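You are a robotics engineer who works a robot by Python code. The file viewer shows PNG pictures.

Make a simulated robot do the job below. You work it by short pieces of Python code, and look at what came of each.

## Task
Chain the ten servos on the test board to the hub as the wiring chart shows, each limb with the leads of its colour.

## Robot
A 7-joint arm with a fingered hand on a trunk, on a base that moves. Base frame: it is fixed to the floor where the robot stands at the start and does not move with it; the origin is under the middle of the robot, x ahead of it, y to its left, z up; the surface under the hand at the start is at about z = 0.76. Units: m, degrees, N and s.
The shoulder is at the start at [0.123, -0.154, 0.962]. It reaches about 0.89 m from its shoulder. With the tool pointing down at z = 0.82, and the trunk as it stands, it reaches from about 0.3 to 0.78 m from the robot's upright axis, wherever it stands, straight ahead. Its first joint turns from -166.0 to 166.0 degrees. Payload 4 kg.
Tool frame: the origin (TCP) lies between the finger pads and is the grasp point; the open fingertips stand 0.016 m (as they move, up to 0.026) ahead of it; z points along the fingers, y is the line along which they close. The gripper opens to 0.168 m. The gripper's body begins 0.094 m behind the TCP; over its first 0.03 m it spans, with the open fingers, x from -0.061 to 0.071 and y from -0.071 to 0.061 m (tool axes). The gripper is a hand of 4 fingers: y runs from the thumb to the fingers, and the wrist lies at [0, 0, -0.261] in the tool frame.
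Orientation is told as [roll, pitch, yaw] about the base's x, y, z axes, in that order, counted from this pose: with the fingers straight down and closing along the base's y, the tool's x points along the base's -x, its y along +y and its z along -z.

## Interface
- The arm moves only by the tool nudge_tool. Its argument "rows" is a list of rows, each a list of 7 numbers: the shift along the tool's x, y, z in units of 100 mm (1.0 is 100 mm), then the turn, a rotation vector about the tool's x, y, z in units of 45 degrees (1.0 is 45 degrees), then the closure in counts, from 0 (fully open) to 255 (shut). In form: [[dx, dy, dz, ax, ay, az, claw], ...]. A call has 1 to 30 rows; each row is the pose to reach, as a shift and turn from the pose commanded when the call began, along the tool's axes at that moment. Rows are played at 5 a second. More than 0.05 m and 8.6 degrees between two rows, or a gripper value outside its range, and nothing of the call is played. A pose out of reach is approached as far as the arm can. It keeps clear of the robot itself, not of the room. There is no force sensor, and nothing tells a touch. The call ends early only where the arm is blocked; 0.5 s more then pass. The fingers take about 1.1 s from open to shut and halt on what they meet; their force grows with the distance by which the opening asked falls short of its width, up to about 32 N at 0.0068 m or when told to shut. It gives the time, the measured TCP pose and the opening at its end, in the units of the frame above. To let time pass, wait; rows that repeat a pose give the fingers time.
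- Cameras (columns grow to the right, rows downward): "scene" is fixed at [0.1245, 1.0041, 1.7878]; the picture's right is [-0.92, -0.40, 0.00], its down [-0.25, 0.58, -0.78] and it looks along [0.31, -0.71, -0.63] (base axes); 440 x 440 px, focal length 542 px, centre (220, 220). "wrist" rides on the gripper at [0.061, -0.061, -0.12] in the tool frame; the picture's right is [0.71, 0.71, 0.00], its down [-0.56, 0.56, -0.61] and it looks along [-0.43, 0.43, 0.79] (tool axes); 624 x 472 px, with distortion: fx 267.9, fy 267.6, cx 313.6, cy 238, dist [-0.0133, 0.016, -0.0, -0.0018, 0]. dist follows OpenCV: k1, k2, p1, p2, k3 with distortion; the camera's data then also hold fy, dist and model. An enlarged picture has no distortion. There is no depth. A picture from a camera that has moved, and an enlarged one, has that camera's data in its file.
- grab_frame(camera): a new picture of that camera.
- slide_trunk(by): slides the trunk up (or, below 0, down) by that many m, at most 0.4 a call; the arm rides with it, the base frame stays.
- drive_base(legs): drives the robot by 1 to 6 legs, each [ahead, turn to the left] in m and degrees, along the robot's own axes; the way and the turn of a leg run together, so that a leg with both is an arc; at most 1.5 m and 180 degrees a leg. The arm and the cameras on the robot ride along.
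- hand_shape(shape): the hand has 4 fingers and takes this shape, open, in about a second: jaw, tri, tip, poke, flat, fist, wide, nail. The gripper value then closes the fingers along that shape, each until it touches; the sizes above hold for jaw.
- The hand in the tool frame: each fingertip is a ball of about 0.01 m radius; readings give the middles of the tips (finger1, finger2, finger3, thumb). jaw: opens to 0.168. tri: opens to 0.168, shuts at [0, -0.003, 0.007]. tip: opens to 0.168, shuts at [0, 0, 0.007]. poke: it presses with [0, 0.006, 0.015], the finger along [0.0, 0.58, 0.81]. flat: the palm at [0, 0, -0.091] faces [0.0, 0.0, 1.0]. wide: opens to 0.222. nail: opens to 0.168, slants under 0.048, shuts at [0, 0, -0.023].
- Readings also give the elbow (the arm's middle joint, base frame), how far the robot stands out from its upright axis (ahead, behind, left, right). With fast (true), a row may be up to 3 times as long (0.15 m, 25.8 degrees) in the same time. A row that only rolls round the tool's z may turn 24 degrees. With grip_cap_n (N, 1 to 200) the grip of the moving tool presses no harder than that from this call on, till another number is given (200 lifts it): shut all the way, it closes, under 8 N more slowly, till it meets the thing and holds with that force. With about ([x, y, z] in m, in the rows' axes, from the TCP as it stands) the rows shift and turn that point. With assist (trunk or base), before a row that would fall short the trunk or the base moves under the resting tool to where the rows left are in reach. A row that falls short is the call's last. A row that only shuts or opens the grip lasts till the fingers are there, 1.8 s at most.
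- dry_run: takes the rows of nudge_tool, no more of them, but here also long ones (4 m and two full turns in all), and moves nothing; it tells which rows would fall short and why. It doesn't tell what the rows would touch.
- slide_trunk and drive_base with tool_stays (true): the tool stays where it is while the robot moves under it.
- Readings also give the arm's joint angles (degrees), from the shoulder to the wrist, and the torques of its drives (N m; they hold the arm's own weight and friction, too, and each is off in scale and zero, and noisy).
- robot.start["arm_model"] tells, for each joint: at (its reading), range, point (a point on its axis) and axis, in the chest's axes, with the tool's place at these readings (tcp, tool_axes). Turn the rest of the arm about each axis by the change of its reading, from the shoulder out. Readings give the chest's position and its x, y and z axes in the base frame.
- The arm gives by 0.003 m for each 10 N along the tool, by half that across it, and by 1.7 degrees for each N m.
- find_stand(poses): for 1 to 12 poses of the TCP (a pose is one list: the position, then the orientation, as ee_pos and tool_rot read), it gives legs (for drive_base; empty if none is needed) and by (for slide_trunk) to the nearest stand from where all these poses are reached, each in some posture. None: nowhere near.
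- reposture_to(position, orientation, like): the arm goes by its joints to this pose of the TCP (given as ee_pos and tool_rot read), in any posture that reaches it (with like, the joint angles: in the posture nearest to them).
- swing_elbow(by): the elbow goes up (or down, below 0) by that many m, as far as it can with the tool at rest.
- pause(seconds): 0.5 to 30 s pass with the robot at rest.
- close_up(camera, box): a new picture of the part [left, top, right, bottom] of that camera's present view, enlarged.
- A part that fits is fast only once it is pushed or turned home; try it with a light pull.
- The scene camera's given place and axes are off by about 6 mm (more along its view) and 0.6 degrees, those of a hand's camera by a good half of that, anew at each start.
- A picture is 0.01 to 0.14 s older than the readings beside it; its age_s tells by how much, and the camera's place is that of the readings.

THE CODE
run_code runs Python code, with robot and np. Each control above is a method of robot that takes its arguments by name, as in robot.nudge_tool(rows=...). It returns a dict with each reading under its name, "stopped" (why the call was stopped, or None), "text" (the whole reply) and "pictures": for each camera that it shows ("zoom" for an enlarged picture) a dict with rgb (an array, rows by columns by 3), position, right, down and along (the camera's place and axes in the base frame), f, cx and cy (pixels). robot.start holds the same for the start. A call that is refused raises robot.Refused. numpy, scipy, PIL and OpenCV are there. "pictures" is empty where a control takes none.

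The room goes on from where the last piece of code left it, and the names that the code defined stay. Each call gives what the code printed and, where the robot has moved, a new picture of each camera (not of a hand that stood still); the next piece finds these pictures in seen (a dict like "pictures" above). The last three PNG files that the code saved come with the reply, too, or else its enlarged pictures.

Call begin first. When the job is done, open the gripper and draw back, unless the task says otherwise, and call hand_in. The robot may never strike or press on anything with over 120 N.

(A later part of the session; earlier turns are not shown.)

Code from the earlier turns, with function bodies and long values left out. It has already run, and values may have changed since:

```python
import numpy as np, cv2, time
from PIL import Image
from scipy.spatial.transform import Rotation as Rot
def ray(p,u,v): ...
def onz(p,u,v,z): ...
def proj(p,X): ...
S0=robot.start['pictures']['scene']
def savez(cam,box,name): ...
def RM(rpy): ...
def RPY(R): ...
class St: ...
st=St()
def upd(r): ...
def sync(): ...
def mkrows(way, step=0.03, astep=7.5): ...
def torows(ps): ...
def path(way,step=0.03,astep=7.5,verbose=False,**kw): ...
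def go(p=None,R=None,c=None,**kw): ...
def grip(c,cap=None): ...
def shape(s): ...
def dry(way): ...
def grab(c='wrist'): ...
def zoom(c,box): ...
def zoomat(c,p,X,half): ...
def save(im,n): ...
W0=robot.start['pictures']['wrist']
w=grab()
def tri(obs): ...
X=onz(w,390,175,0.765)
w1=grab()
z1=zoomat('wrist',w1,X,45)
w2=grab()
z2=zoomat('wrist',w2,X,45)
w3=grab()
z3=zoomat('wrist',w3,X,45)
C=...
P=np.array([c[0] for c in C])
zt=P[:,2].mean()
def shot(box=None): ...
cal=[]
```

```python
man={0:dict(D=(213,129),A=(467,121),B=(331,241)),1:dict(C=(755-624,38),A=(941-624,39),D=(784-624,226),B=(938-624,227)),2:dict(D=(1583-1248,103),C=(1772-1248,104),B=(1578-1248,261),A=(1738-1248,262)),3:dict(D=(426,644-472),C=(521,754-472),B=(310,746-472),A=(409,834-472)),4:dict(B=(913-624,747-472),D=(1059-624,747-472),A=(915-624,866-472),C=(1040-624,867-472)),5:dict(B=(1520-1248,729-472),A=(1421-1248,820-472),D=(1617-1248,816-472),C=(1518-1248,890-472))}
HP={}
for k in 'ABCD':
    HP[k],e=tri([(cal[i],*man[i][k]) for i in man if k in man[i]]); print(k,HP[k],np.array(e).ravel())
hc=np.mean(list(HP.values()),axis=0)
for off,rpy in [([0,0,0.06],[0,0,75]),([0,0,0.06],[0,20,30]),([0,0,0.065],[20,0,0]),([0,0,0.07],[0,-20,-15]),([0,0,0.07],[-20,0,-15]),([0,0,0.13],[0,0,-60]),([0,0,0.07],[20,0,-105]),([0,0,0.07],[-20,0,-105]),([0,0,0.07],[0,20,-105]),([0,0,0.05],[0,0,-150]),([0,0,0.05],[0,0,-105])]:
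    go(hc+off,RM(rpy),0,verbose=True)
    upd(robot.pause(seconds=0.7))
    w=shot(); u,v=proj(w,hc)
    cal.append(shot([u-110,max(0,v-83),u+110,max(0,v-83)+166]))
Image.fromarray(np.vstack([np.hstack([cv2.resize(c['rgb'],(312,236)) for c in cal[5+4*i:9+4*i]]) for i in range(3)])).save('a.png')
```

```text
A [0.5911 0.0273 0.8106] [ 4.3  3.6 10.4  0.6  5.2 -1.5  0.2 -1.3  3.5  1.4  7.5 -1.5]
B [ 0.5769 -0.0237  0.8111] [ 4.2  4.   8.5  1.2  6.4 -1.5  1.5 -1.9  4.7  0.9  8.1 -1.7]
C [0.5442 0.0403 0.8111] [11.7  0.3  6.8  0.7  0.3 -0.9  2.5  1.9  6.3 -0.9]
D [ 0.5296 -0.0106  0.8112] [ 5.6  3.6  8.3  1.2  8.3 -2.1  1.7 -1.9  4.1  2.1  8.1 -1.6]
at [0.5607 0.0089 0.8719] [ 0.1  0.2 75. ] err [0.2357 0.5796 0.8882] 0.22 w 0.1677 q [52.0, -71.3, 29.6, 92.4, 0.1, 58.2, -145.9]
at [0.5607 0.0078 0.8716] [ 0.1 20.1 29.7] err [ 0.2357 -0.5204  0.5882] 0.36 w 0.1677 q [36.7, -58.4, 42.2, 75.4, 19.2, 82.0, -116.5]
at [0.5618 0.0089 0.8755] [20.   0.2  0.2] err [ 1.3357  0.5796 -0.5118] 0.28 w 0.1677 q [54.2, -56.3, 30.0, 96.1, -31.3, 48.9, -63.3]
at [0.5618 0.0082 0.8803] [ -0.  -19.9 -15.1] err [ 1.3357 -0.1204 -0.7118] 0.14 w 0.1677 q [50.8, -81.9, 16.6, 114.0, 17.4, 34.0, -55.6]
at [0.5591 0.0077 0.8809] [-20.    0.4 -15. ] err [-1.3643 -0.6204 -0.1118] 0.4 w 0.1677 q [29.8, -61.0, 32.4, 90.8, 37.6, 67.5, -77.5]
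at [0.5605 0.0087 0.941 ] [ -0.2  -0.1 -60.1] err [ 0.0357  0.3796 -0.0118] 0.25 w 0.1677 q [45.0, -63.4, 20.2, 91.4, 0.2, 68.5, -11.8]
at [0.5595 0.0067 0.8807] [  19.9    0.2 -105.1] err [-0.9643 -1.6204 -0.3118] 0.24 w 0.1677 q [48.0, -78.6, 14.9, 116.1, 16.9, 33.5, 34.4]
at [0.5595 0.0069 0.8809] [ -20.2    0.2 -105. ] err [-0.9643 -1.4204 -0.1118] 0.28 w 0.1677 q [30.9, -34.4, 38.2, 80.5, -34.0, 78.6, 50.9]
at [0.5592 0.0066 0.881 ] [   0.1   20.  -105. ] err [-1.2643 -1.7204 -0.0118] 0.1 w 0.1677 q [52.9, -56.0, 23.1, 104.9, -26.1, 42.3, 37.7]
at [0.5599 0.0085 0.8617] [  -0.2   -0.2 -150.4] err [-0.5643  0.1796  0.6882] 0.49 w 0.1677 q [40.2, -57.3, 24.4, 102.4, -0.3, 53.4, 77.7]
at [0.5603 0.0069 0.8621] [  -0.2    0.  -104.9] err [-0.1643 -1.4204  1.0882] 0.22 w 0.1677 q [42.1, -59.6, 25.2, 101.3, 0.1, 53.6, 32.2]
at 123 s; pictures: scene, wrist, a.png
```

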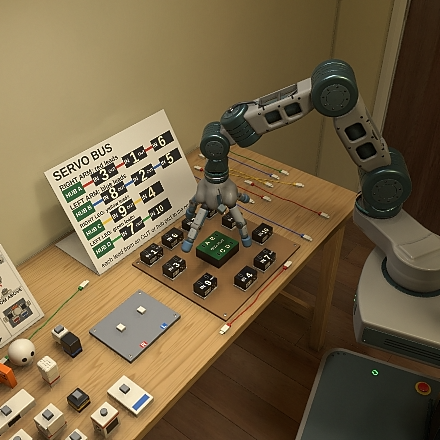

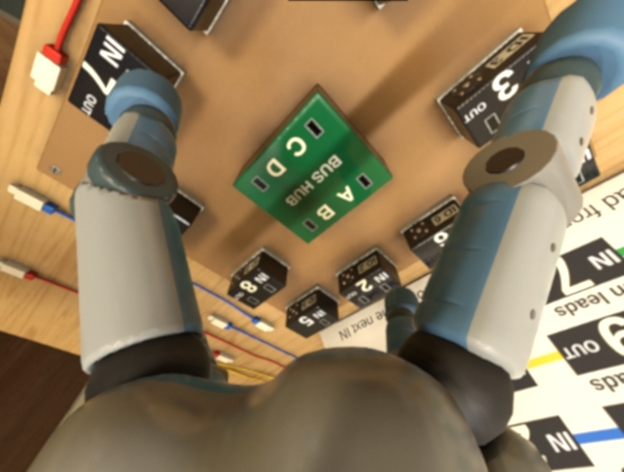

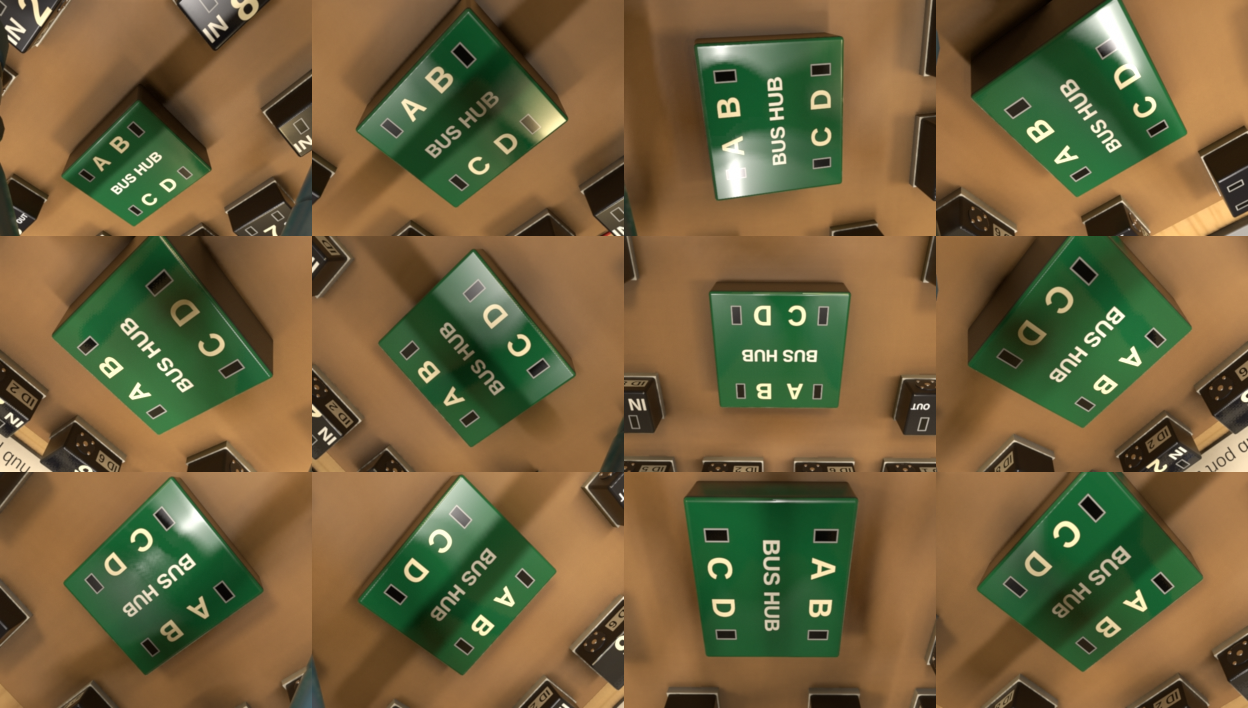

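```python
from scipy.optimize import least_squares
TH=np.radians(-15.2); EX=np.array([np.cos(TH),np.sin(TH),0]); EY=np.array([-np.sin(TH),np.cos(TH),0]); EZ=np.array([0,0,1.])
def projN(p,X):
    d=np.asarray(X)-p['position']; al=d@p['along']; x=d@p['right']/al; y=d@p['down']/al
    if p.get('dist') is not None:
        k1,k2,p1,p2,k3=p['dist']; r2=x*x+y*y; k=1+k1*r2+k2*r2*r2+k3*r2**3
        x,y=x*k+2*p1*x*y+p2*(r2+2*x*x), y*k+p1*(r2+2*y*y)+2*p2*x*y
    return np.stack([p['cx']+p['f']*x,p['cy']+p.get('fy',p['f'])*y],-1)
def rectify(p,c,half,res=0.0002,up=None,left=None):
    up=EX if up is None else up; left=EY if left is None else left
    n=int(round(half/res)); g=np.arange(-n,n+1)*res
    X=np.array(c)[None,None,:]-g[:,None,None]*up-g[None,:,None]*left
    uv=projN(p,X).astype(np.float32)-0.5
    return cv2.remap(p['rgb'],uv[...,0],uv[...,1],cv2.INTER_LINEAR),X
def feat(im):
    g=im[...,0].astype(np.float32); return cv2.GaussianBlur(g,(0,0),1.2)-cv2.GaussianBlur(g,(0,0),6)
def corr(p,x):
    q=dict(p); Rc=np.stack([p['right'],p['down'],p['along']],1)
    q['position']=p['position']+Rc@x[:3]; R2=Rc@Rot.from_rotvec(x[3:6]).as_matrix()
    q['right'],q['down'],q['along']=R2.T; return q
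def collect(x,c):
    ref,XG=rectify(corr(cal[16],x),c,0.05); fr=feat(ref)
    pts=[(128,118),(128,382),(372,118),(372,382),(128,195),(128,305),(372,195),(372,305),(250,180),(250,320)]
    obs=[]
    for i,p in enumerate(cal):
        q=corr(p,x); im,_=rectify(q,c,0.05); f=feat(im)
        for j,(a,b) in enumerate(pts):
            if (im[a-45:a+46,b-45:b+46].sum(2)==0).mean()>0.02: continue
            m=cv2.matchTemplate(f[a-55:a+56,b-55:b+56],fr[a-35:a+36,b-35:b+36],cv2.TM_CCOEFF_NORMED)
            _,mx,_,(u,v)=cv2.minMaxLoc(m)
            if mx<0.8 or u in(0,40) or v in (0,40): continue
            du=0.5*(m[v,u-1]-m[v,u+1])/(m[v,u-1]-2*m[v,u]+m[v,u+1]); dv=0.5*(m[v-1,u]-m[v+1,u])/(m[v-1,u]-2*m[v,u]+m[v+1,u])
            X=XG[a,b]-(v+dv-20)*0.0002*EX-(u+du-20)*0.0002*EY
            obs.append((i,j,projN(q,X)))
    return obs,np.array([XG[a,b] for a,b in pts]),ref
xc=np.zeros(6); c=hc.copy()
for it in range(2):
    obs,P0,ref=collect(xc,c)
    def res(v):
        P=np.c_[v[7:].reshape(-1,2),np.full(len(P0),v[6])]
        qs=[corr(p,v[:6]) for p in cal]
        return np.concatenate([(projN(qs[i],P[j])-uv)/cal[i]['f']*180 for i,j,uv in obs]+[v[:3]/0.004*0.2,v[3:6]/0.007*0.2])
    s=least_squares(res,np.r_[xc,c[2],P0[:,:2].ravel()],x_scale=0.001)
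    xc=s.x[:6]; PP=np.c_[s.x[7:].reshape(-1,2),np.full(len(P0),s.x[6])]; c=PP[:4].mean(0)
    print(len(obs),xc[:3]*1000,np.degrees(xc[3:]),s.x[6],np.sqrt(np.mean(s.fun**2)))
rr=s.fun[:-6].reshape(-1,2)
for i in range(len(cal)):
    k=[n for n,o in enumerate(obs) if o[0]==i]; print(i,len(k),rr[k].mean(0),rr[k].std(0))
print(np.sqrt(np.diag(np.linalg.inv(s.jac.T@s.jac)))[:7]*0.2*3*1000)
save(ref,'a.png')
```

```text
128 [ 2.5114 -3.6385 -5.5477] [-0.1427  0.0192 -0.5676] 0.8031332344069749 0.5672065884479732
168 [ 2.0525 -3.5405 -6.0361] [-0.1631  0.1239 -0.436 ] 0.8031481618652054 0.5722707308210748
0 9 [-0.4158  0.668 ] [0.0784 0.0444]
1 10 [-0.0268  0.0837] [0.1465 0.1152]
2 10 [ 0.5263 -0.3201] [0.0763 0.0755]
3 10 [-0.653  -0.3701] [0.0745 0.0745]
4 10 [-0.3074  0.9654] [0.0498 0.089 ]
5 10 [0.273  0.0994] [0.0524 0.0993]
6 10 [ 0.7981 -0.3984] [0.0182 0.0841]
7 9 [-0.0876  0.6573] [0.0615 0.0729]
8 10 [-0.4273  0.432 ] [0.1178 0.1779]
9 10 [ 0.6188 -0.5829] [0.0696 0.1169]
10 10 [-0.3005 -0.0577] [0.0638 0.0401]
11 10 [ 0.3337 -0.4915] [0.0352 0.0565]
12 10 [0.7836 0.1993] [0.1554 0.2323]
13 10 [-1.3086  0.0949] [0.1072 0.0995]
14 10 [0.2454 0.7829] [0.0449 0.0619]
15 10 [-0.0421 -1.566 ] [0.0753 0.1427]
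16 10 [-0.1242 -0.0172] [0.0285 0.0712]
[0.6764 0.6559 0.4674 2.8836 3.0241 2.3025 0.3284]
at 123 s; pictures: a.png
```

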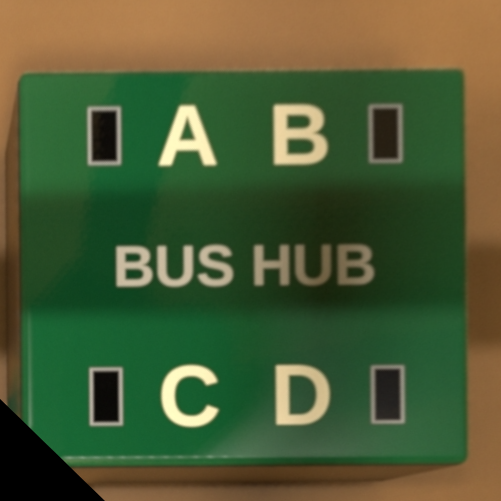

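```python
hc0=np.mean(list(HP.values()),axis=0)
cmd=[(np.array([0.57,-0.03,0.87]),RM([0,0,y])) for y in (-105,-150,-60,-15,30,75)]+[(hc0+off,RM(rpy)) for off,rpy in [([0,0,0.06],[0,0,75]),([0,0,0.06],[0,20,30]),([0,0,0.065],[20,0,0]),([0,0,0.07],[0,-20,-15]),([0,0,0.07],[-20,0,-15]),([0,0,0.13],[0,0,-60]),([0,0,0.07],[20,0,-105]),([0,0,0.07],[-20,0,-105]),([0,0,0.07],[0,20,-105]),([0,0,0.05],[0,0,-150]),([0,0,0.05],[0,0,-105])]]
for p in cal[:4]:
    print(p['tR'].T@(p['position']-p['tp']), (p['tR'].T@np.stack([p['right'],p['down'],p['along']],1)).T.ravel())
CT=np.mean([p['tR'].T@(p['position']-p['tp']) for p in cal],0)
CR=Rot.from_matrix([p['tR'].T@np.stack([p['right'],p['down'],p['along']],1) for p in cal]).mean().as_matrix()
print(CT,CR)
def campose(p,tp,tR,x):
    q=dict(p); q['position']=tp+tR@(CT+CR@x[:3]); R2=tR@CR@Rot.from_rotvec(x[3:6]).as_matrix()
    q['right'],q['down'],q['along']=R2.T; return q
N=len(cal)
I=np.array([o[0] for o in obs]);J=np.array([o[1] for o in obs]);UV=np.array([o[2] for o in obs])
def fit(w,sp=0.0005,sa=np.radians(0.15)):
    base=[]
    for p,(cp,cR) in zip(cal,cmd):
        base.append((p['tp']*(1-w)+cp*w, p['tR']@Rot.from_rotvec(w*Rot.from_matrix(p['tR'].T@cR).as_rotvec()).as_matrix()))
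    def res(v):
        P=np.c_[v[7:27].reshape(-1,2),np.full(10,v[6])]; e=v[27:].reshape(N,6); out=[]
        for i,p in enumerate(cal):
            q=campose(p,base[i][0]+e[i,:3],Rot.from_rotvec(e[i,3:]).as_matrix()@base[i][1],v[:6])
            out.append(((projN(q,P[J[I==i]])-UV[I==i])/0.25).ravel())
        return np.concatenate(out+[(e[:,:3]/sp).ravel(),(e[:,3:]/sa).ravel(),v[:3]/0.004,v[3:6]/0.007])
    s=least_squares(res,np.r_[xc,c[2],PP[:,:2].ravel(),np.zeros(6*N)],x_scale=0.001)
    e=s.x[27:].reshape(N,6)
    print(w,round(2*s.cost,1),s.x[:3]*1000,np.degrees(s.x[3:6]),s.x[6],e[:,:3].std(0)*1000,np.degrees(e[:,3:].std(0)))
    return s
for w in (0,0.3,0.5,0.7,1): s=fit(w)
print(np.sqrt(np.diag(np.linalg.inv(s.jac.T@s.jac)))[:7]*1000, np.sqrt(np.mean(s.fun[:2*len(I)]**2)))
```

```text
[ 0.0615 -0.061  -0.119 ] [ 0.706   0.7083 -0.0023 -0.5602  0.5565 -0.6135 -0.4333  0.4344  0.7896]
[ 0.0605 -0.0616 -0.1178] [ 0.7068  0.7074 -0.0008 -0.5577  0.5566 -0.6157 -0.4351  0.4356  0.788 ]
[ 0.0607 -0.0611 -0.1192] [ 0.7074  0.7068  0.0027 -0.555   0.5579 -0.617  -0.4377  0.435   0.7869]
[ 0.0619 -0.0613 -0.1204] [ 0.7071  0.7071 -0.0018 -0.558   0.5563 -0.6158 -0.4344  0.4364  0.788 ]
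[ 0.0617 -0.0613 -0.1196] [[ 0.707  -0.5577 -0.4349]
 [ 0.7072  0.5579  0.4343]
 [ 0.0004 -0.6146  0.7889]]
0 227.2 [ 2.1449 -2.9133 -4.3413] [ 0.0174 -0.0033 -0.0309] 0.8037963132457505 [0.607  0.4037 0.2616] [0.0542 0.061  0.0566]
0.3 202.0 [ 2.0032 -3.0012 -4.5325] [ 0.0397  0.0187 -0.0298] 0.8034835583300222 [0.4063 0.2734 0.2241] [0.048  0.0512 0.0442]
0.5 196.6 [ 1.9085 -3.0613 -4.6611] [ 0.0546  0.0334 -0.0291] 0.8032703253374636 [0.2838 0.2523 0.2591] [0.047  0.0477 0.0449]
0.7 200.2 [ 1.8136 -3.1226 -4.7905] [ 0.0696  0.0482 -0.0284] 0.8030532449786053 [0.1914 0.301  0.3275] [0.0489 0.0472 0.053 ]
1 222.8 [ 1.671  -3.217  -4.9861] [ 0.0922  0.0704 -0.0273] 0.802720305395033 [0.2158 0.4497 0.4591] [0.0562 0.0525 0.073 ]
[0.398  0.4228 0.8914 1.0453 2.2217 2.5931 0.6935] 0.7307127239681211
at 123 s; pictures: none, as the robot has not moved
```

```python
s=fit(0.5); XC=s.x[:6].copy(); ZH=s.x[6]
def fix(p,cp=None,cR=None):
    # best pose estimate: mean of commanded, TCP reading and camera reading
    q=dict(p); Rc=np.stack([p['right'],p['down'],p['along']],1)
    R1=Rot.from_matrix(Rc@CR.T).as_matrix(); 
    Rs=[R1,p['tR']]; 
    ok=cp is not None and np.linalg.norm(cp-p['tp'])<0.003
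    if ok: Rs.append(cR)
    R=Rot.from_matrix(Rs).mean().as_matrix()
    t1=p['position']-R@CT
    t=(0.25*t1+0.35*p['tp']+0.4*cp) if ok else (0.4*t1+0.6*p['tp'])
    q=campose(p,t,R,XC); q['tp']=t; q['tR']=R; return q
def shot(box=None):
    r=robot.grab_frame(camera='wrist') if box is None else robot.close_up(camera='wrist',box=[int(round(b)) for b in box])
    p=dict(r['pictures']['wrist' if box is None else 'zoom']); p['tp']=st.p.copy(); p['tR']=st.R.copy()
    return fix(p,st.cp,st.cR)
WK=dict(f=267.9,fy=267.6,cx=313.6,cy=238.0,dist=np.array([-0.0133,0.016,0,-0.0018,0]))
def wcam(): return campose(WK,st.p,st.R,XC)
def shotat(X,half=45):
    u,v=proj(wcam(),X); hw=half*624/472
    u=np.clip(u,hw,624-hw); v=np.clip(v,half,472-half)
    return shot([u-hw,v-half,u+hw,v+half])
zz=[corr(z,XC) for z in (z1,z2,z3)]
C=[tri([(zz[0],*a),(zz[1],*b),(zz[2],*c)]) for a,b,c in [((343,177),(187,209),(213,348)),((386,254),(282,184),(210,265)),((254,319),(325,318),(368,265)),((203,247),(233,338),(367,348))]]
for c in C: print(c)
P=np.array([c[0] for c in C]); print([np.linalg.norm(P[i]-P[(i+1)%4]) for i in range(4)])
HC=np.c_[s.x[7:27].reshape(-1,2),np.full(10,ZH)][:4].mean(0); print(HC)
go(HC+[0,0,0.2],RM([0,0,-60]),0)
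go(HC-0.10*EX+[0,0,0.24],RM([0,0,-60]),0,verbose=True)
wb=shot()
im,_=rectify(wb,HC,0.25,0.0006); save(im,'a.png')
```

```text
0.5 196.6 [ 1.9085 -3.0613 -4.6611] [ 0.0546  0.0334 -0.0291] 0.8032703253374636 [0.2838 0.2523 0.2591] [0.047  0.0477 0.0449]
(array([ 0.3215, -0.2693,  0.768 ]), [array([-5.1, -2.7]), array([4., 4.]), array([-7.6, -1.3])])
(array([ 0.3249, -0.2577,  0.7675]), [array([-2.8, -5. ]), array([5.4, 6.5]), array([-7.3, -1.3])])
(array([ 0.3438, -0.2626,  0.7678]), [array([-4.5, -2.3]), array([3.6, 3.7]), array([-7.3, -1.6])])
(array([ 0.3406, -0.2745,  0.7678]), [array([-5.3, -2.2]), array([3.7, 3.8]), array([-7.7, -1.9])])
[np.float64(0.012069385711270324), np.float64(0.019506398315499374), np.float64(0.012312296678050044), np.float64(0.019772784954653098)]
[0.5619 0.01   0.8033]
at [0.4651 0.036  1.0436] [  0.4  -0.1 -60.1] err [-0.2707 -0.1738  0.3297] 0.42 w 0.1677 q [42.6, -70.6, -1.5, 98.6, 0.4, 82.6, -2.3]
at 126 s; pictures: scene, wrist, a.png
```

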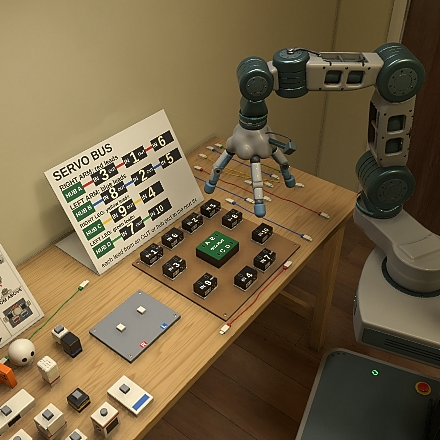

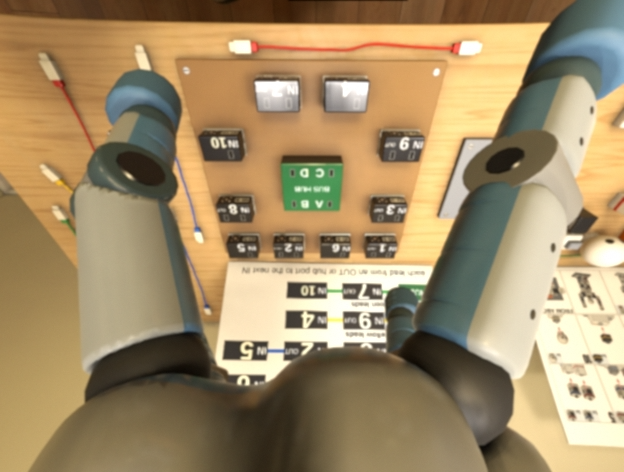

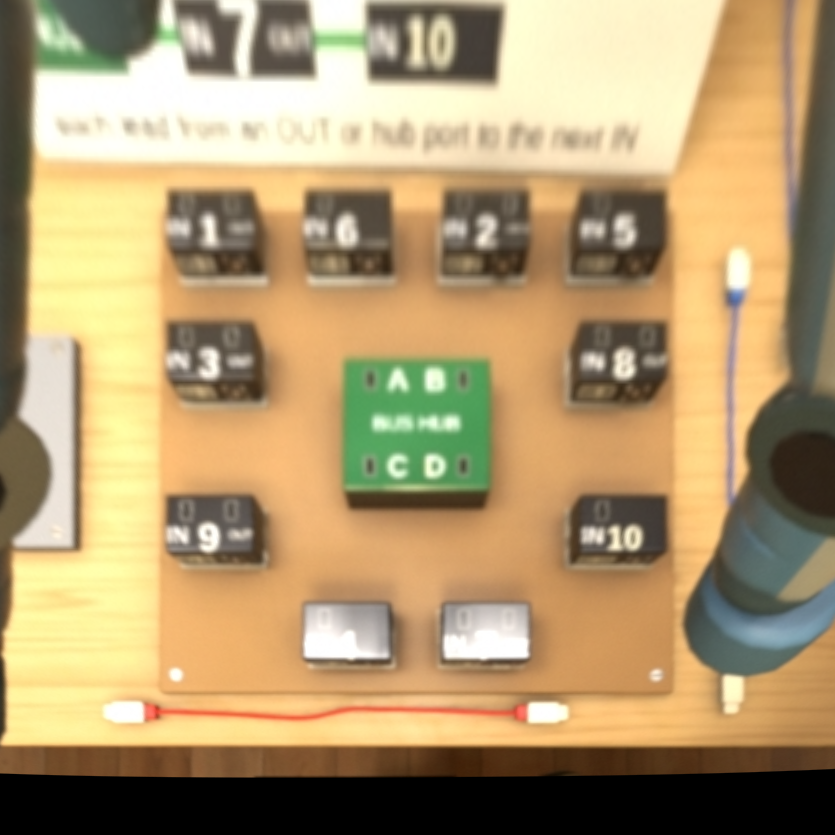

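```python
def T(x,y,z): return np.array([HC[0],HC[1],0])+x*EX+y*EY+z*EZ
def Ti(X): d=np.array(X)-[HC[0],HC[1],0]; return np.array([d@EX,d@EY,d[2]])
px={'1':(214,215),'6':(349,215),'2':(486,215),'5':(620,215),'3':(213,346),'8':(622,346),'9':(211,520),'10':(622,520),'4':(347,628),'7':(486,628)}
SV={k:((417-v)*0.0006,(417-u)*0.0006) for k,(u,v) in px.items()}; SV['H']=(-0.003,0)
views={k:[] for k in SV}
def look(pos,yaw,keys):
    go(T(*pos),RM([0,0,yaw]),0); upd(robot.pause(seconds=0.6))
    for k in keys: views[k].append(shotat(T(*SV[k],ZH),40 if k!='H' else 70))
look((0.07,0.09,0.88),-60,['1','6','3'])
look((0.07,-0.08,0.88),-60,['2','5','8'])
look((-0.11,-0.08,0.88),-60,['10','7'])
look((-0.11,0.08,0.88),-60,['9','4'])
look((-0.09,0.07,0.88),-150,['9','4'])
look((0.08,0.08,0.88),-150,['1','6','3'])
look((0.08,-0.09,0.88),-150,['2','5','8'])
look((-0.09,-0.09,0.88),-150,['10','7'])
ks=[k for k in SV if k!='H']
Image.fromarray(np.vstack([np.hstack([rectify(views[k][j],T(*SV[k],ZH),0.03)[0] for k in ks[5*i:5*i+5]]) for i in range(2) for j in range(2)])).save('a.png')
```

```text
at 146 s; pictures: scene, wrist, a.png
```

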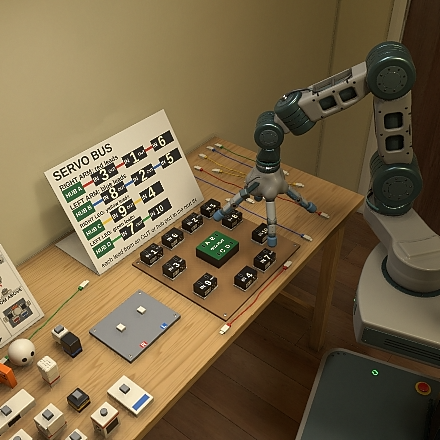

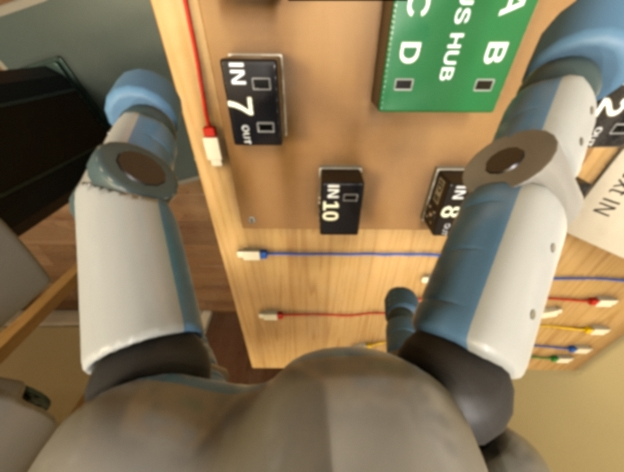

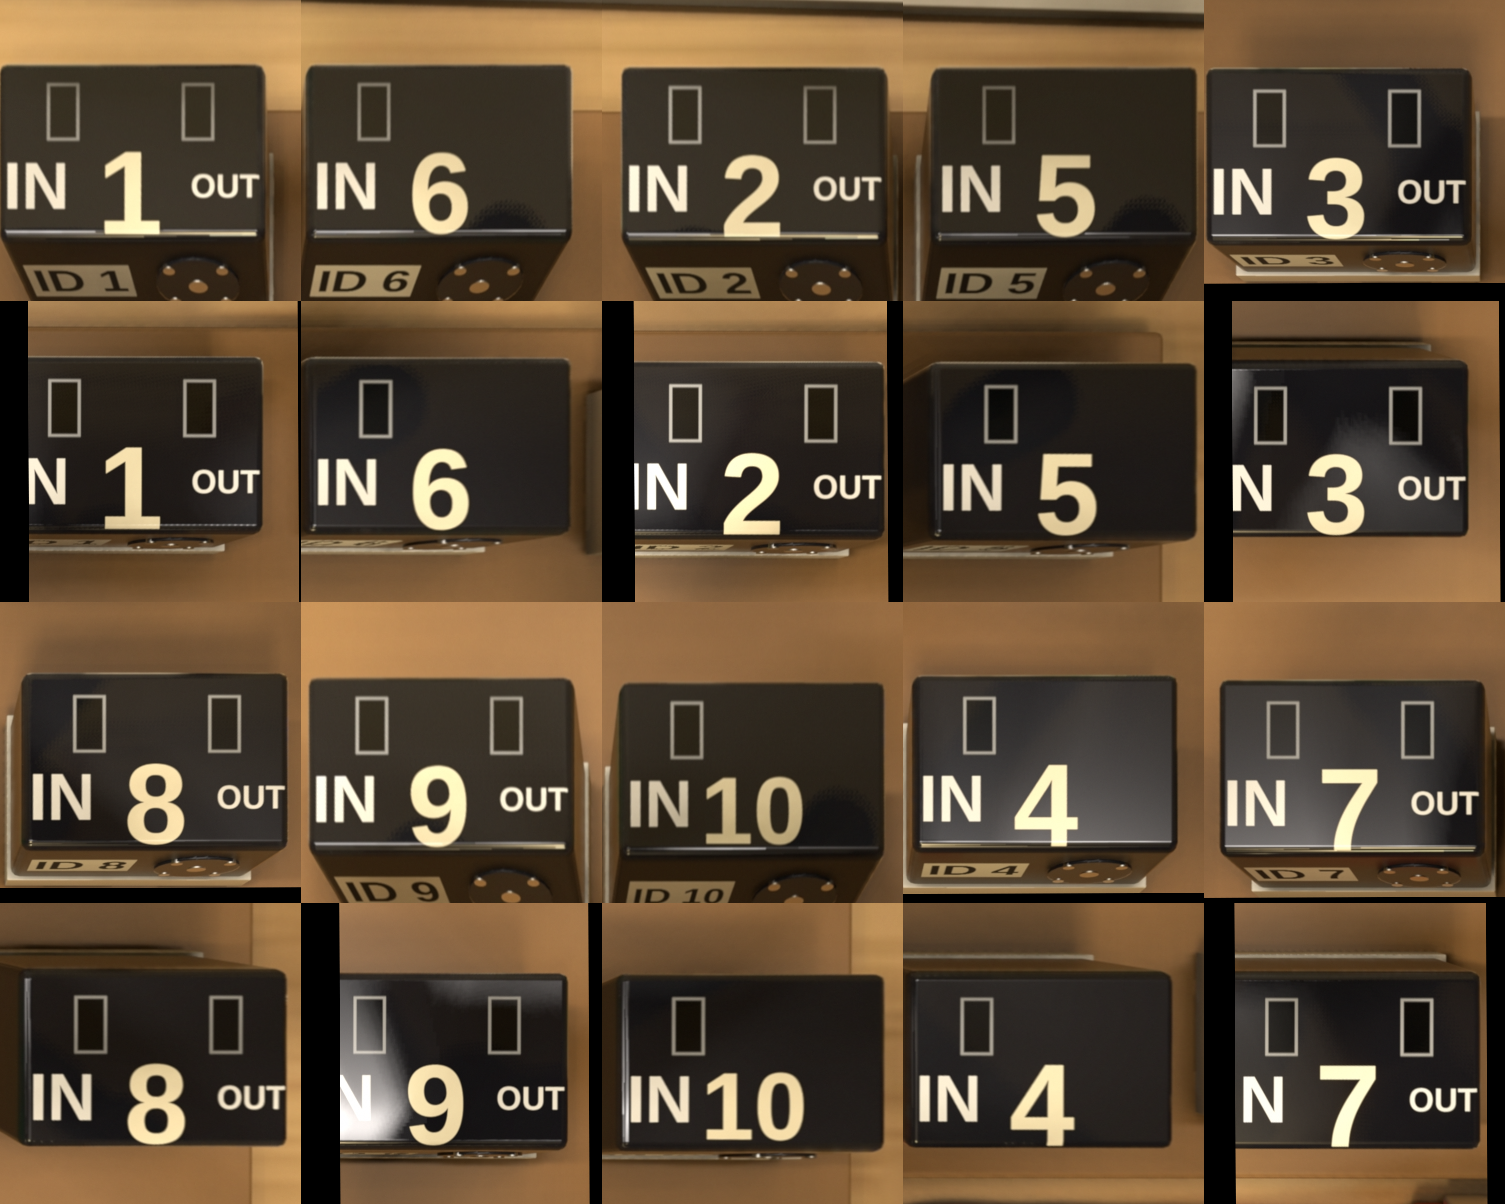

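```python
def frame_t(res=0.0001):
    n=int(round(0.008/res)); g=np.arange(-n,n+1)*res; A,B=np.meshgrid(abs(g),abs(g),indexing='ij')
    t=((A<0.0058)&(B<0.0034)&~((A<0.0051)&(B<0.0027))).astype(np.float32)
    return cv2.GaussianBlur(t,(0,0),2)[10:-10,30:-30]
FT=frame_t()
def findport(p,c,rad=0.004):
    res=0.0001; im,XG=rectify(p,c,0.008+rad,res); g=im.astype(np.float32).min(2)
    g=g-cv2.GaussianBlur(g,(0,0),15)
    m=cv2.matchTemplate(g,FT,cv2.TM_CCOEFF_NORMED); m=m[10:-10,30:-30]
    _,mx,_,(u,v)=cv2.minMaxLoc(m); n=(m.shape[0]-1)//2
    return np.array(c)-(v-n)*res*EX-(u-n)*res*EY,mx
PORT={}; allobs={}
for k in ks:
    for nm,dy in (('i',0.0135),('o',-0.0135)):
        if nm=='o' and k in('6','5','10','4'): continue
        c0=T(SV[k][0]+0.007,SV[k][1]+dy,ZH); rs=[findport(p,c0,0.006) for p in views[k]]
        ob=[(p,*proj(p,X)) for p,(X,m) in zip(views[k],rs)]
        X3,_=tri(ob); allobs[k+nm]=ob
        PORT[k+nm]=np.mean([X for X,m in rs],0)
        print(k+nm,[(np.round(Ti(X)[:2]*1000,1),round(m,2)) for X,m in rs],round(X3[2],4))
calf=[fix(p,*cm) for p,cm in zip(cal,cmd)]
for k,(x,y) in dict(A=(0.023,0.029),B=(0.023,-0.027),C=(-0.029,0.029),D=(-0.029,-0.027)).items():
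    rs=[findport(p,T(x,y,ZH),0.005) for p in calf]; Xs=np.array([X for X,m in rs if m>0.6])
    PORT[k]=Xs.mean(0); print(k,len(Xs),Ti(PORT[k])*1000,Xs.std(0)*1000)
```

```text
1i [(array([128.9, 139.3]), 0.96), (array([129.9, 139. ]), 0.95)] 0.8025
1o [(array([128.9, 112.3]), 0.96), (array([129.8, 112. ]), 0.96)] 0.8026
6i [(array([128.9,  56.3]), 0.97), (array([129.7,  55.9]), 0.96)] 0.8028
2i [(array([128.3, -27.9]), 0.97), (array([128.8, -28. ]), 0.95)] 0.8028
2o [(array([128.3, -54.9]), 0.96), (array([128.8, -55.1]), 0.96)] 0.8029
5i [(array([ 128.3, -110.9]), 0.96), (array([ 128.6, -111.3]), 0.96)] 0.8033
3i [(array([ 49. , 139.4]), 0.96), (array([ 49.8, 139.2]), 0.95)] 0.8025
3o [(array([ 49. , 112.4]), 0.96), (array([ 49.7, 112.2]), 0.96)] 0.8026
8i [(array([  48.3, -110.8]), 0.96), (array([  48.4, -111. ]), 0.96)] 0.8033
8o [(array([  48.3, -137.8]), 0.96), (array([  48.3, -138.1]), 0.97)] 0.8035
9i [(array([-56.4, 139.5]), 0.97), (array([-56.1, 140. ]), 0.87)] 0.8025
9o [(array([-56.4, 112.6]), 0.97), (array([-56.2, 113. ]), 0.95)] 0.8027
10i [(array([ -57.4, -109.9]), 0.97), (array([ -56.4, -110.2]), 0.96)] 0.8024
4i [(array([-121.2,   56.8]), 0.96), (array([-121.2,   57.3]), 0.96)] 0.8029
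7i [(array([-122.1,  -27.1]), 0.95), (array([-121.3,  -26.8]), 0.94)] 0.8021
7o [(array([-122.1,  -54. ]), 0.96), (array([-121.4,  -53.9]), 0.96)] 0.8024
A 17 [ 23.2118  28.8294 803.2703] [0.3387 0.2852 0.    ]
B 17 [ 23.0824 -27.1647 803.2703] [0.3077 0.249  0.    ]
C 16 [-28.775   28.875  803.2703] [0.3079 0.281  0.    ]
D 17 [-28.8706 -27.0647 803.2703] [0.3124 0.2394 0.    ]
at 146 s; pictures: none, as the robot has not moved
```

```python
names=list(PORT); 
def model(v):
    cx,cy,th,xa,xb,xc_,xd,ya,yb=v; out=[]
    for n in names:
        if n in 'ABCD': x,y=dict(A=(26,28),B=(26,-28),C=(-26,28),D=(-26,-28))[n]
        else:
            k=n[:-1]; x={'1':xa,'6':xa,'2':xa,'5':xa,'3':xb,'8':xb,'9':xc_,'10':xc_,'4':xd,'7':xd}[k]
            y={'1':ya,'3':ya,'9':ya,'6':yb,'4':yb,'2':-yb,'7':-yb,'5':-ya,'8':-ya,'10':-ya}[k]+(13.5 if n[-1]=='i' else -13.5)
        out.append([cx+x*np.cos(th)-y*np.sin(th),cy+x*np.sin(th)+y*np.cos(th)])
    return np.array(out)
M=np.array([PORT[n][:2]*1000 for n in names]); wt=np.array([2.5 if n in 'ABCD' else 1 for n in names])[:,None]
s2=least_squares(lambda v:((model(v)-M)*wt).ravel(),[560,10,-0.265,132,52,-53,-118,125,42]); print(s2.x,np.degrees(s2.x[2]),np.abs(model(s2.x)-M).max())
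TH=s2.x[2]; EX=np.array([np.cos(TH),np.sin(TH),0]); EY=np.array([-np.sin(TH),np.cos(TH),0]); HC=np.r_[s2.x[:2]/1000,0.803]; ZH=0.803; ZT=0.760; YAW0=np.degrees(TH)
for n,m in zip(names,model(s2.x)): PORT[n]=np.r_[m/1000,ZH]
print({n:np.round(Ti(PORT[n])[:2]*1000,1).tolist() for n in names})
pc=P.mean(0); ax=(P[0]+P[1]-P[2]-P[3]); ax[2]=0; ax/=np.linalg.norm(ax); print(pc,ax,Ti(pc))
yaw=np.degrees(np.arctan2(-ax[1],-ax[0])); print(yaw)
g=pc-ax*0.002
path([(T(-0.12,-0.2,0.9),RM([0,0,-60]),0),([g[0],g[1],0.83],RM([0,0,yaw]),212),([g[0],g[1],0.785],None,None)],verbose=True)
a=shotat(pc,60)
go([g[0],g[1],0.7775],step=0.003,verbose=True); print(st.tips)
b=shotat(pc,45)
sc=grab('scene'); c=zoomat('scene',sc,pc+[0,-0.03,0.02],36)
```

```text
[ 559.3769   11.5929   -0.269   131.7043   51.6882  -53.8158 -118.6791  125.0891   41.9683] -15.40975192671181 0.3579763436938066
{'1i': [131.7, 138.6], '1o': [131.7, 111.6], '6i': [131.7, 55.5], '2i': [131.7, -28.5], '2o': [131.7, -55.5], '5i': [131.7, -111.6], '3i': [51.7, 138.6], '3o': [51.7, 111.6], '8i': [51.7, -111.6], '8o': [51.7, -138.6], '9i': [-53.8, 138.6], '9o': [-53.8, 111.6], '10i': [-53.8, -111.6], '4i': [-118.7, 55.5], '7i': [-118.7, -28.5], '7o': [-118.7, -55.5], 'A': [26.0, 28.0], 'B': [26.0, -28.0], 'C': [-26.0, 28.0], 'D': [-26.0, -28.0]}
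[ 0.3327 -0.266   0.7678] [-0.9667  0.256   0.    ] [-0.1448 -0.3279  0.7678]
-14.8298892074555
at [ 0.3341 -0.2671  0.7852] [  0.1   0.3 -14.8] err [-0.5122 -0.5729  0.2   ] 0.32 w 0.0353 q [88.5, -67.8, 18.5, 132.2, -0.1, 29.5, -95.8]
at [ 0.3347 -0.2667  0.7784] [  0.1   0.3 -14.9] err [ 0.0878 -0.1729  0.9   ] 0.32 w 0.0288 q [88.3, -67.7, 20.0, 132.3, -0.1, 27.9, -95.8]
[[ 0.1233 -0.0003 -0.0125]
 [ 0.0004  0.0231  0.0061]
 [-0.1237  0.0001 -0.0125]
 [ 0.0004 -0.0241  0.0062]]
at 151 s; pictures: scene, wrist, 186_zoom.png, 188_zoom.png, 190_zoom.png
```

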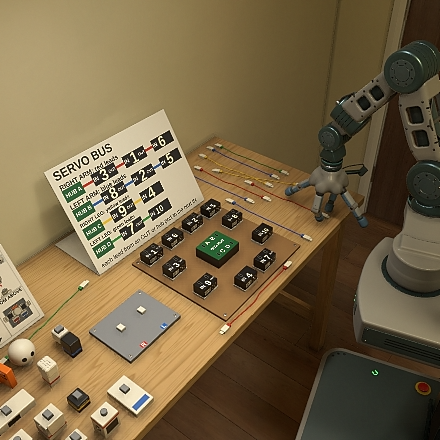

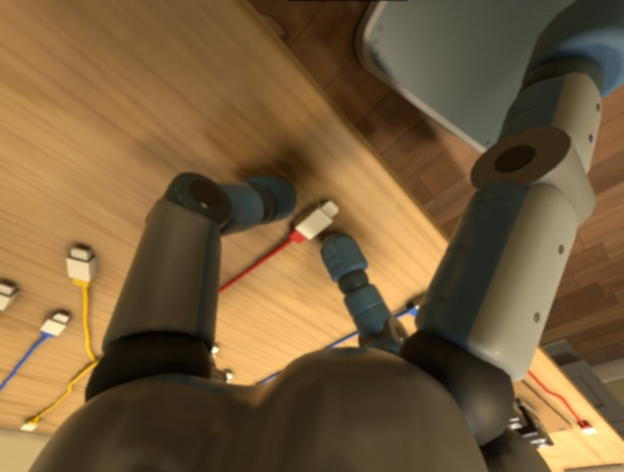

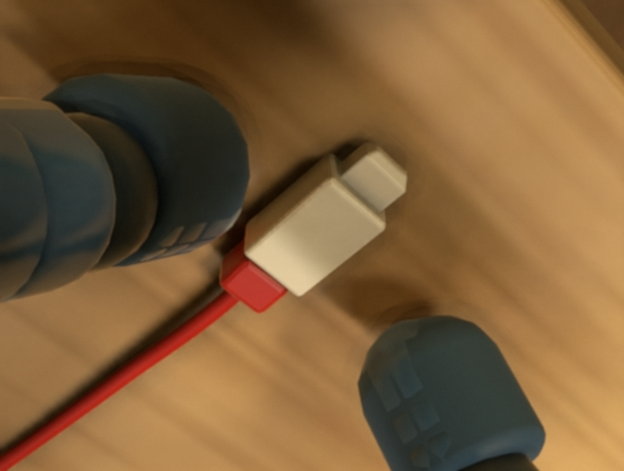

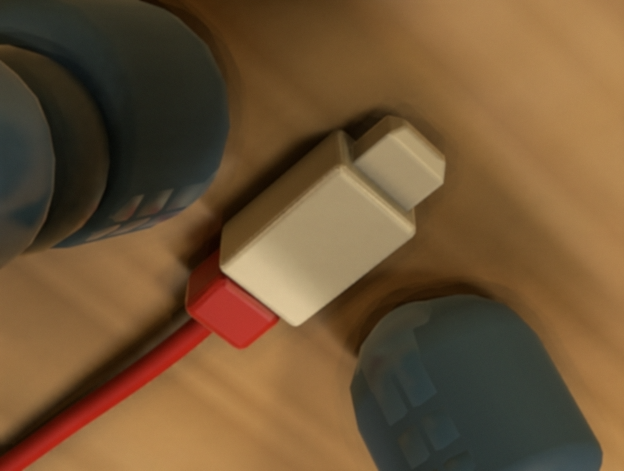

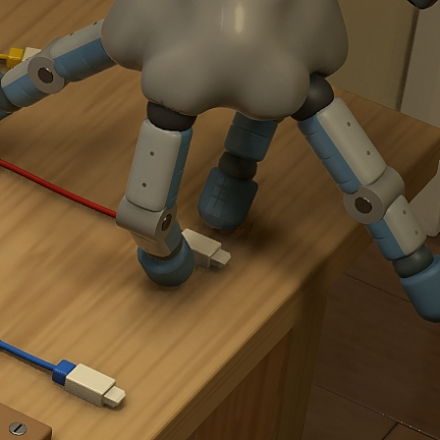

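```python
def tipsW(): return st.p+st.tips@st.R.T
for z in [0.7765,0.7755,0.7745,0.7735]:
    go([g[0],g[1],z]); print(z,st.p[2],st.tips[[1,3]].ravel(),st.w,st.r['joint torques'])
go([g[0],g[1],0.7755])
r=grip(255,cap=4); print(st.tips[[1,3]].ravel(),st.w,r['time'])
r=robot.pause(seconds=1); upd(r); print(st.tips[[1,3]].ravel(),st.w,r['time'])
b=shotat(pc,45)
c=zoomat('scene',sc,pc+[0,-0.03,0.02],36)
```

```text
0.7765 0.778 [ 0.0004  0.0231  0.0061  0.0004 -0.0241  0.0062] 0.0289 [0.18, 0.81, -8.33, -4.35, -0.01, 0.01, -0.12]
0.7755 0.7774 [ 0.0004  0.0231  0.0061 -0.0001 -0.0227  0.0063] 0.0288 [0.15, 1.38, -7.11, -4.12, -0.31, -0.07, -0.2]
0.7745 0.7774 [ 0.0004  0.0231  0.0061 -0.0001 -0.0227  0.0063] 0.0288 [0.03, 0.58, -7.63, -3.71, -0.25, -0.07, -0.1]
0.7735 0.7773 [ 0.0004  0.0231  0.0061 -0.0001 -0.0227  0.0063] 0.0291 [-0.39, 0.37, -7.0, -4.28, -0.55, -0.39, -0.12]
[-0.0001  0.0155  0.0061  0.0003 -0.0147  0.0072] 0.0128 153.9
[ 0.0002  0.0135  0.0072  0.0003 -0.0136  0.0068] 0.0085 155.0
at 155 s; pictures: scene, wrist, 199_zoom.png, 200_zoom.png
```

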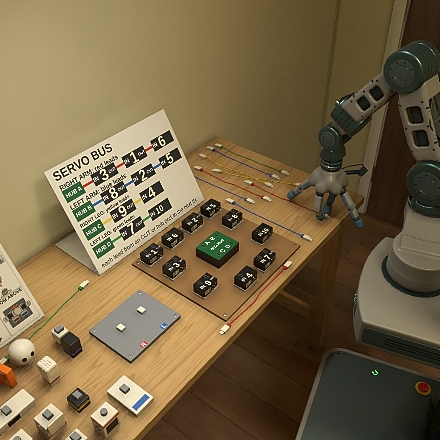

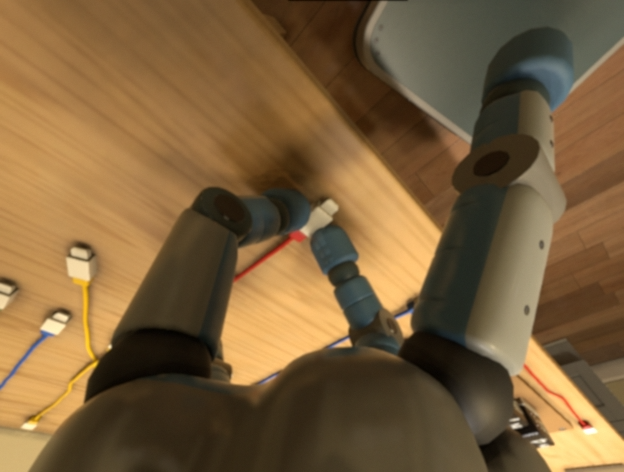

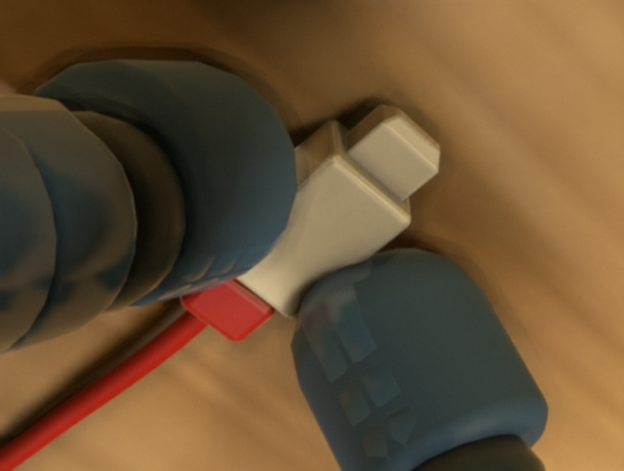

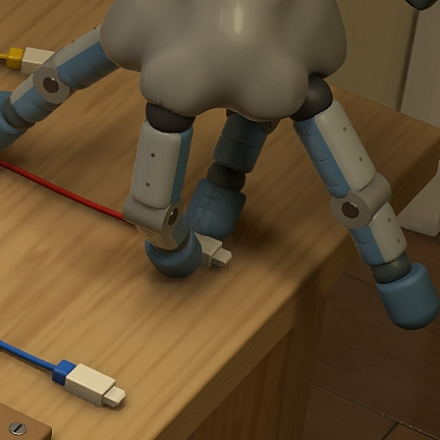

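```python
print(st.r['text'])
r=robot.pause(seconds=2); upd(r); print(st.tips,st.w)
go([g[0],g[1],0.80],step=0.005,verbose=True); print(st.tips,st.w)
b=shotat(st.p-[0,0,0.012],45)
c=zoomat('scene',sc,pc+[0,-0.03,0.03],36)
```

```text
time: 155.0
ee_pos: [0.3357, -0.267, 0.7774]
tool_rot: [0.2, 0.0, -14.8]
grip_width: 0.0085
shape: tip
fingertips: [[0.1122, 0.0002, -0.0031], [0.0002, 0.0135, 0.0072], [-0.1112, -0.0001, -0.002], [0.0003, -0.0136, 0.0068]]
joint angles: [88.2, -67.5, 20.1, 132.2, -0.2, 27.8, -95.8]
joint torques: [0.95, 1.16, -7.16, -3.83, 0.2, 0.01, -0.15]
elbow: [0.1811, -0.212, 1.274]
trunk travel left (down, up): [-0.526, 0.064]
robot x, y, heading: [0.0049, 0.0026, 0.2]
stands out: [0.458, 0.255, 0.267, 0.333]
chest position: [-0.001, -0.0003, 1.0411]
chest axes: [[1.0, 0.0001, 0.0002], [-0.0001, 1.0, -0.0001], [-0.0002, 0.0001, 1.0]]
[[ 0.1068  0.     -0.0004]
 [ 0.0002  0.0135  0.0072]
 [-0.1073  0.001  -0.0001]
 [ 0.0003 -0.0136  0.0068]] 0.008
at [ 0.3345 -0.2671  0.8006] [  0.2   0.1 -14.9] err [-0.1122 -0.5729  0.6   ] 0.23 w 0.0083 q [88.2, -67.5, 15.5, 132.4, -0.1, 32.2, -95.8]
[[ 0.1068  0.     -0.0004]
 [ 0.0002  0.0135  0.0072]
 [-0.1073  0.001  -0.0001]
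 [ 0.0003 -0.0136  0.0068]] 0.0083
at 158 s; pictures: scene, wrist, 204_zoom.png, 205_zoom.png
```

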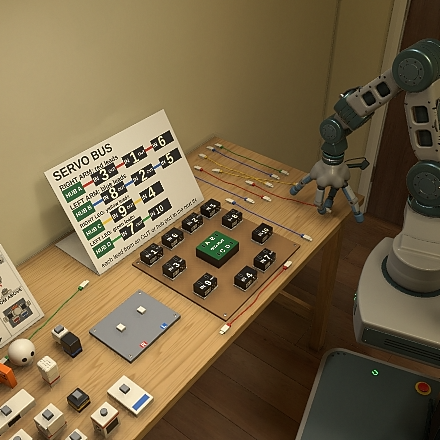

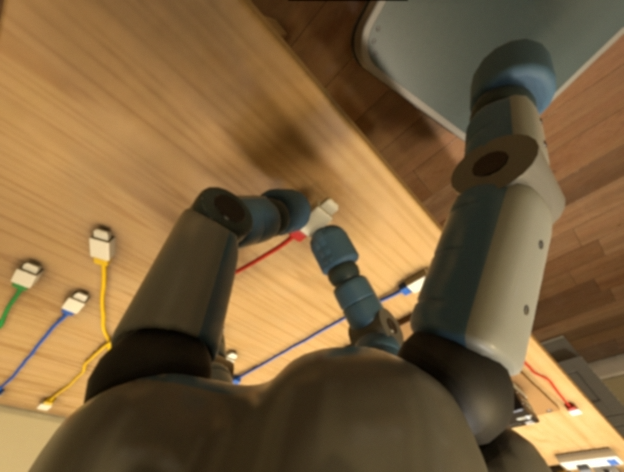

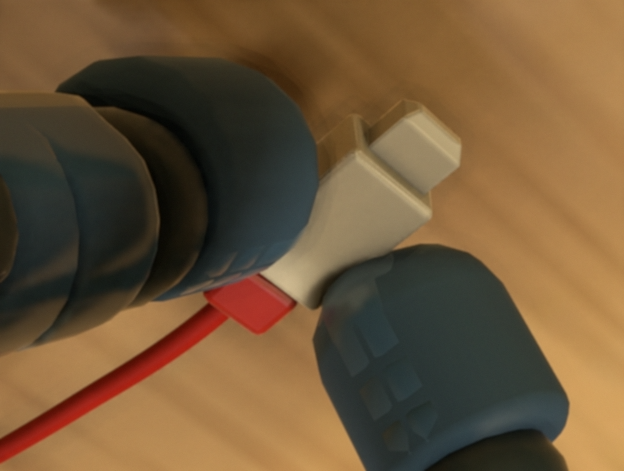

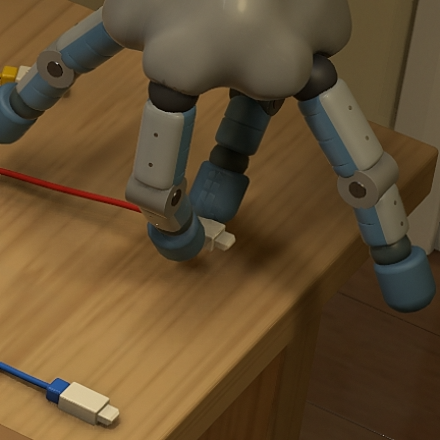

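```python
go(st.cp+0.03*EX+[0,0,0.09],step=0.015)
c=zoomat('scene',sc,st.p+0.08*EX-[0,0,0.04],70)
go([g[0],g[1],0.79],step=0.015)
for cap in [2,8,16,32,4]:
    grip(255,cap=cap); upd(robot.pause(seconds=2)); print(cap,st.tips.ravel(),st.w)
    if cap==32: b=shotat(st.p-[0,0,0.012],45)
```

```text
2 [ 0.1161 -0.0004 -0.0056  0.0002  0.0135  0.0072 -0.1144  0.0002 -0.0062 -0.0009 -0.0135  0.0076] 0.0054
8 [ 0.101  -0.0001  0.0046  0.0002  0.0081  0.0059 -0.0974  0.0004  0.0039 -0.0001 -0.0062  0.0059] 0.0
16 [ 0.0967  0.0008  0.0051  0.      0.0072  0.0061 -0.0969  0.0001  0.005  -0.0001 -0.0062  0.0059] 0.0
32 [ 0.0964 -0.0006  0.0044  0.      0.0072  0.0061 -0.0975  0.0001  0.0048  0.0003 -0.0042  0.0054] 0.0
4 [ 0.1061 -0.0004  0.0001  0.      0.0089  0.0063 -0.1055 -0.0002  0.0004  0.0004 -0.0059  0.0067] 0.0
at 176 s; pictures: scene, wrist, 208_zoom.png, 218_zoom.png
```

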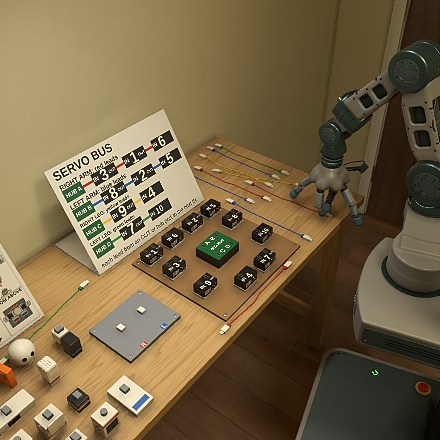

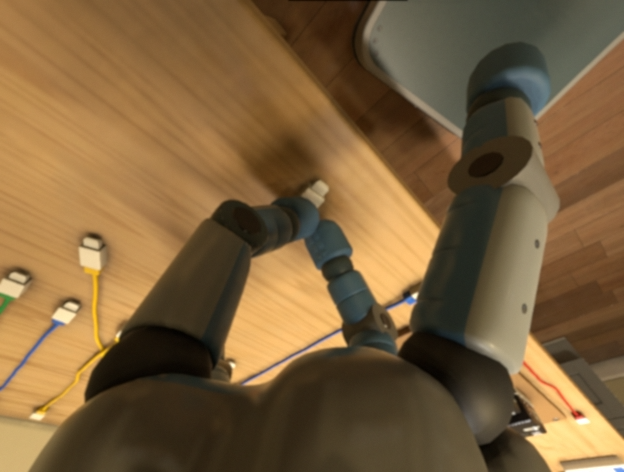

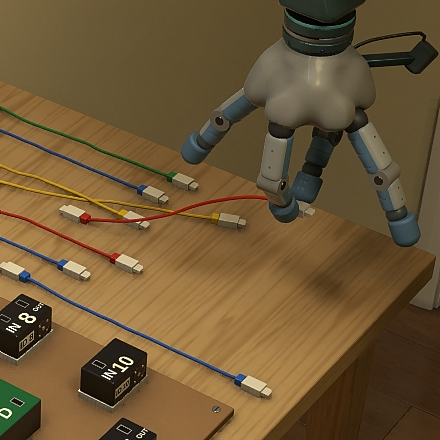

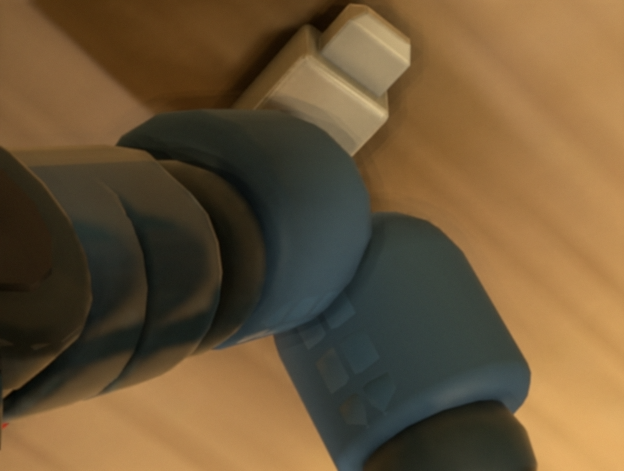

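```python
go([g[0],g[1],0.82],c=212,grip_cap_n=5)
shape('nail'); grip(212); print(st.tips.ravel(),st.w)
a=shotat(pc,45)
c=zoomat('scene',sc,st.p+[0,0,0.03],36)
for z in [0.775,0.768,0.764,0.760,0.757]:
    go([g[0],g[1],z],step=0.004); print(z,st.p[2],st.tips.ravel(),st.w,st.r['joint torques'])
    if st.p[2]-z>0.003: break
c=zoomat('scene',sc,st.p+[0,0,0.03],36)
```

```text
[ 0.1233  0.     -0.0118 -0.0002  0.0252 -0.0245 -0.1231  0.0003 -0.0117  0.0002 -0.0239 -0.0227] 0.03
0.775 0.7742 [ 0.1244 -0.0001 -0.013   0.0005  0.024  -0.0228 -0.1238 -0.0002 -0.0122  0.0002 -0.0239 -0.0227] 0.0289 [0.62, 1.28, -8.47, -4.63, 0.06, -0.07, -0.16]
0.768 0.7688 [ 0.1244 -0.0001 -0.013   0.0005  0.024  -0.0228 -0.1238 -0.0002 -0.0122  0.0002 -0.0239 -0.0227] 0.0289 [0.58, 1.24, -9.01, -4.65, 0.02, 0.0, -0.14]
0.764 0.7642 [ 0.1244 -0.0001 -0.013   0.0005  0.024  -0.0228 -0.1238 -0.0002 -0.0122  0.0002 -0.0239 -0.0227] 0.0289 [0.69, 1.05, -8.77, -4.41, -0.02, -0.01, -0.12]
0.76 0.7597 [ 0.1244 -0.0001 -0.013   0.0005  0.024  -0.0228 -0.1238 -0.0002 -0.0122  0.0002 -0.0239 -0.0227] 0.0289 [0.85, 0.7, -8.65, -4.23, 0.04, -0.07, -0.14]
0.757 0.757 [ 0.1244 -0.0001 -0.013   0.0005  0.024  -0.0228 -0.1238 -0.0002 -0.0122  0.0002 -0.0239 -0.0227] 0.0289 [1.03, 0.87, -8.53, -4.2, -0.13, -0.1, -0.16]
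at 186 s; pictures: scene, wrist, 225_zoom.png, 226_zoom.png, 232_zoom.png
```

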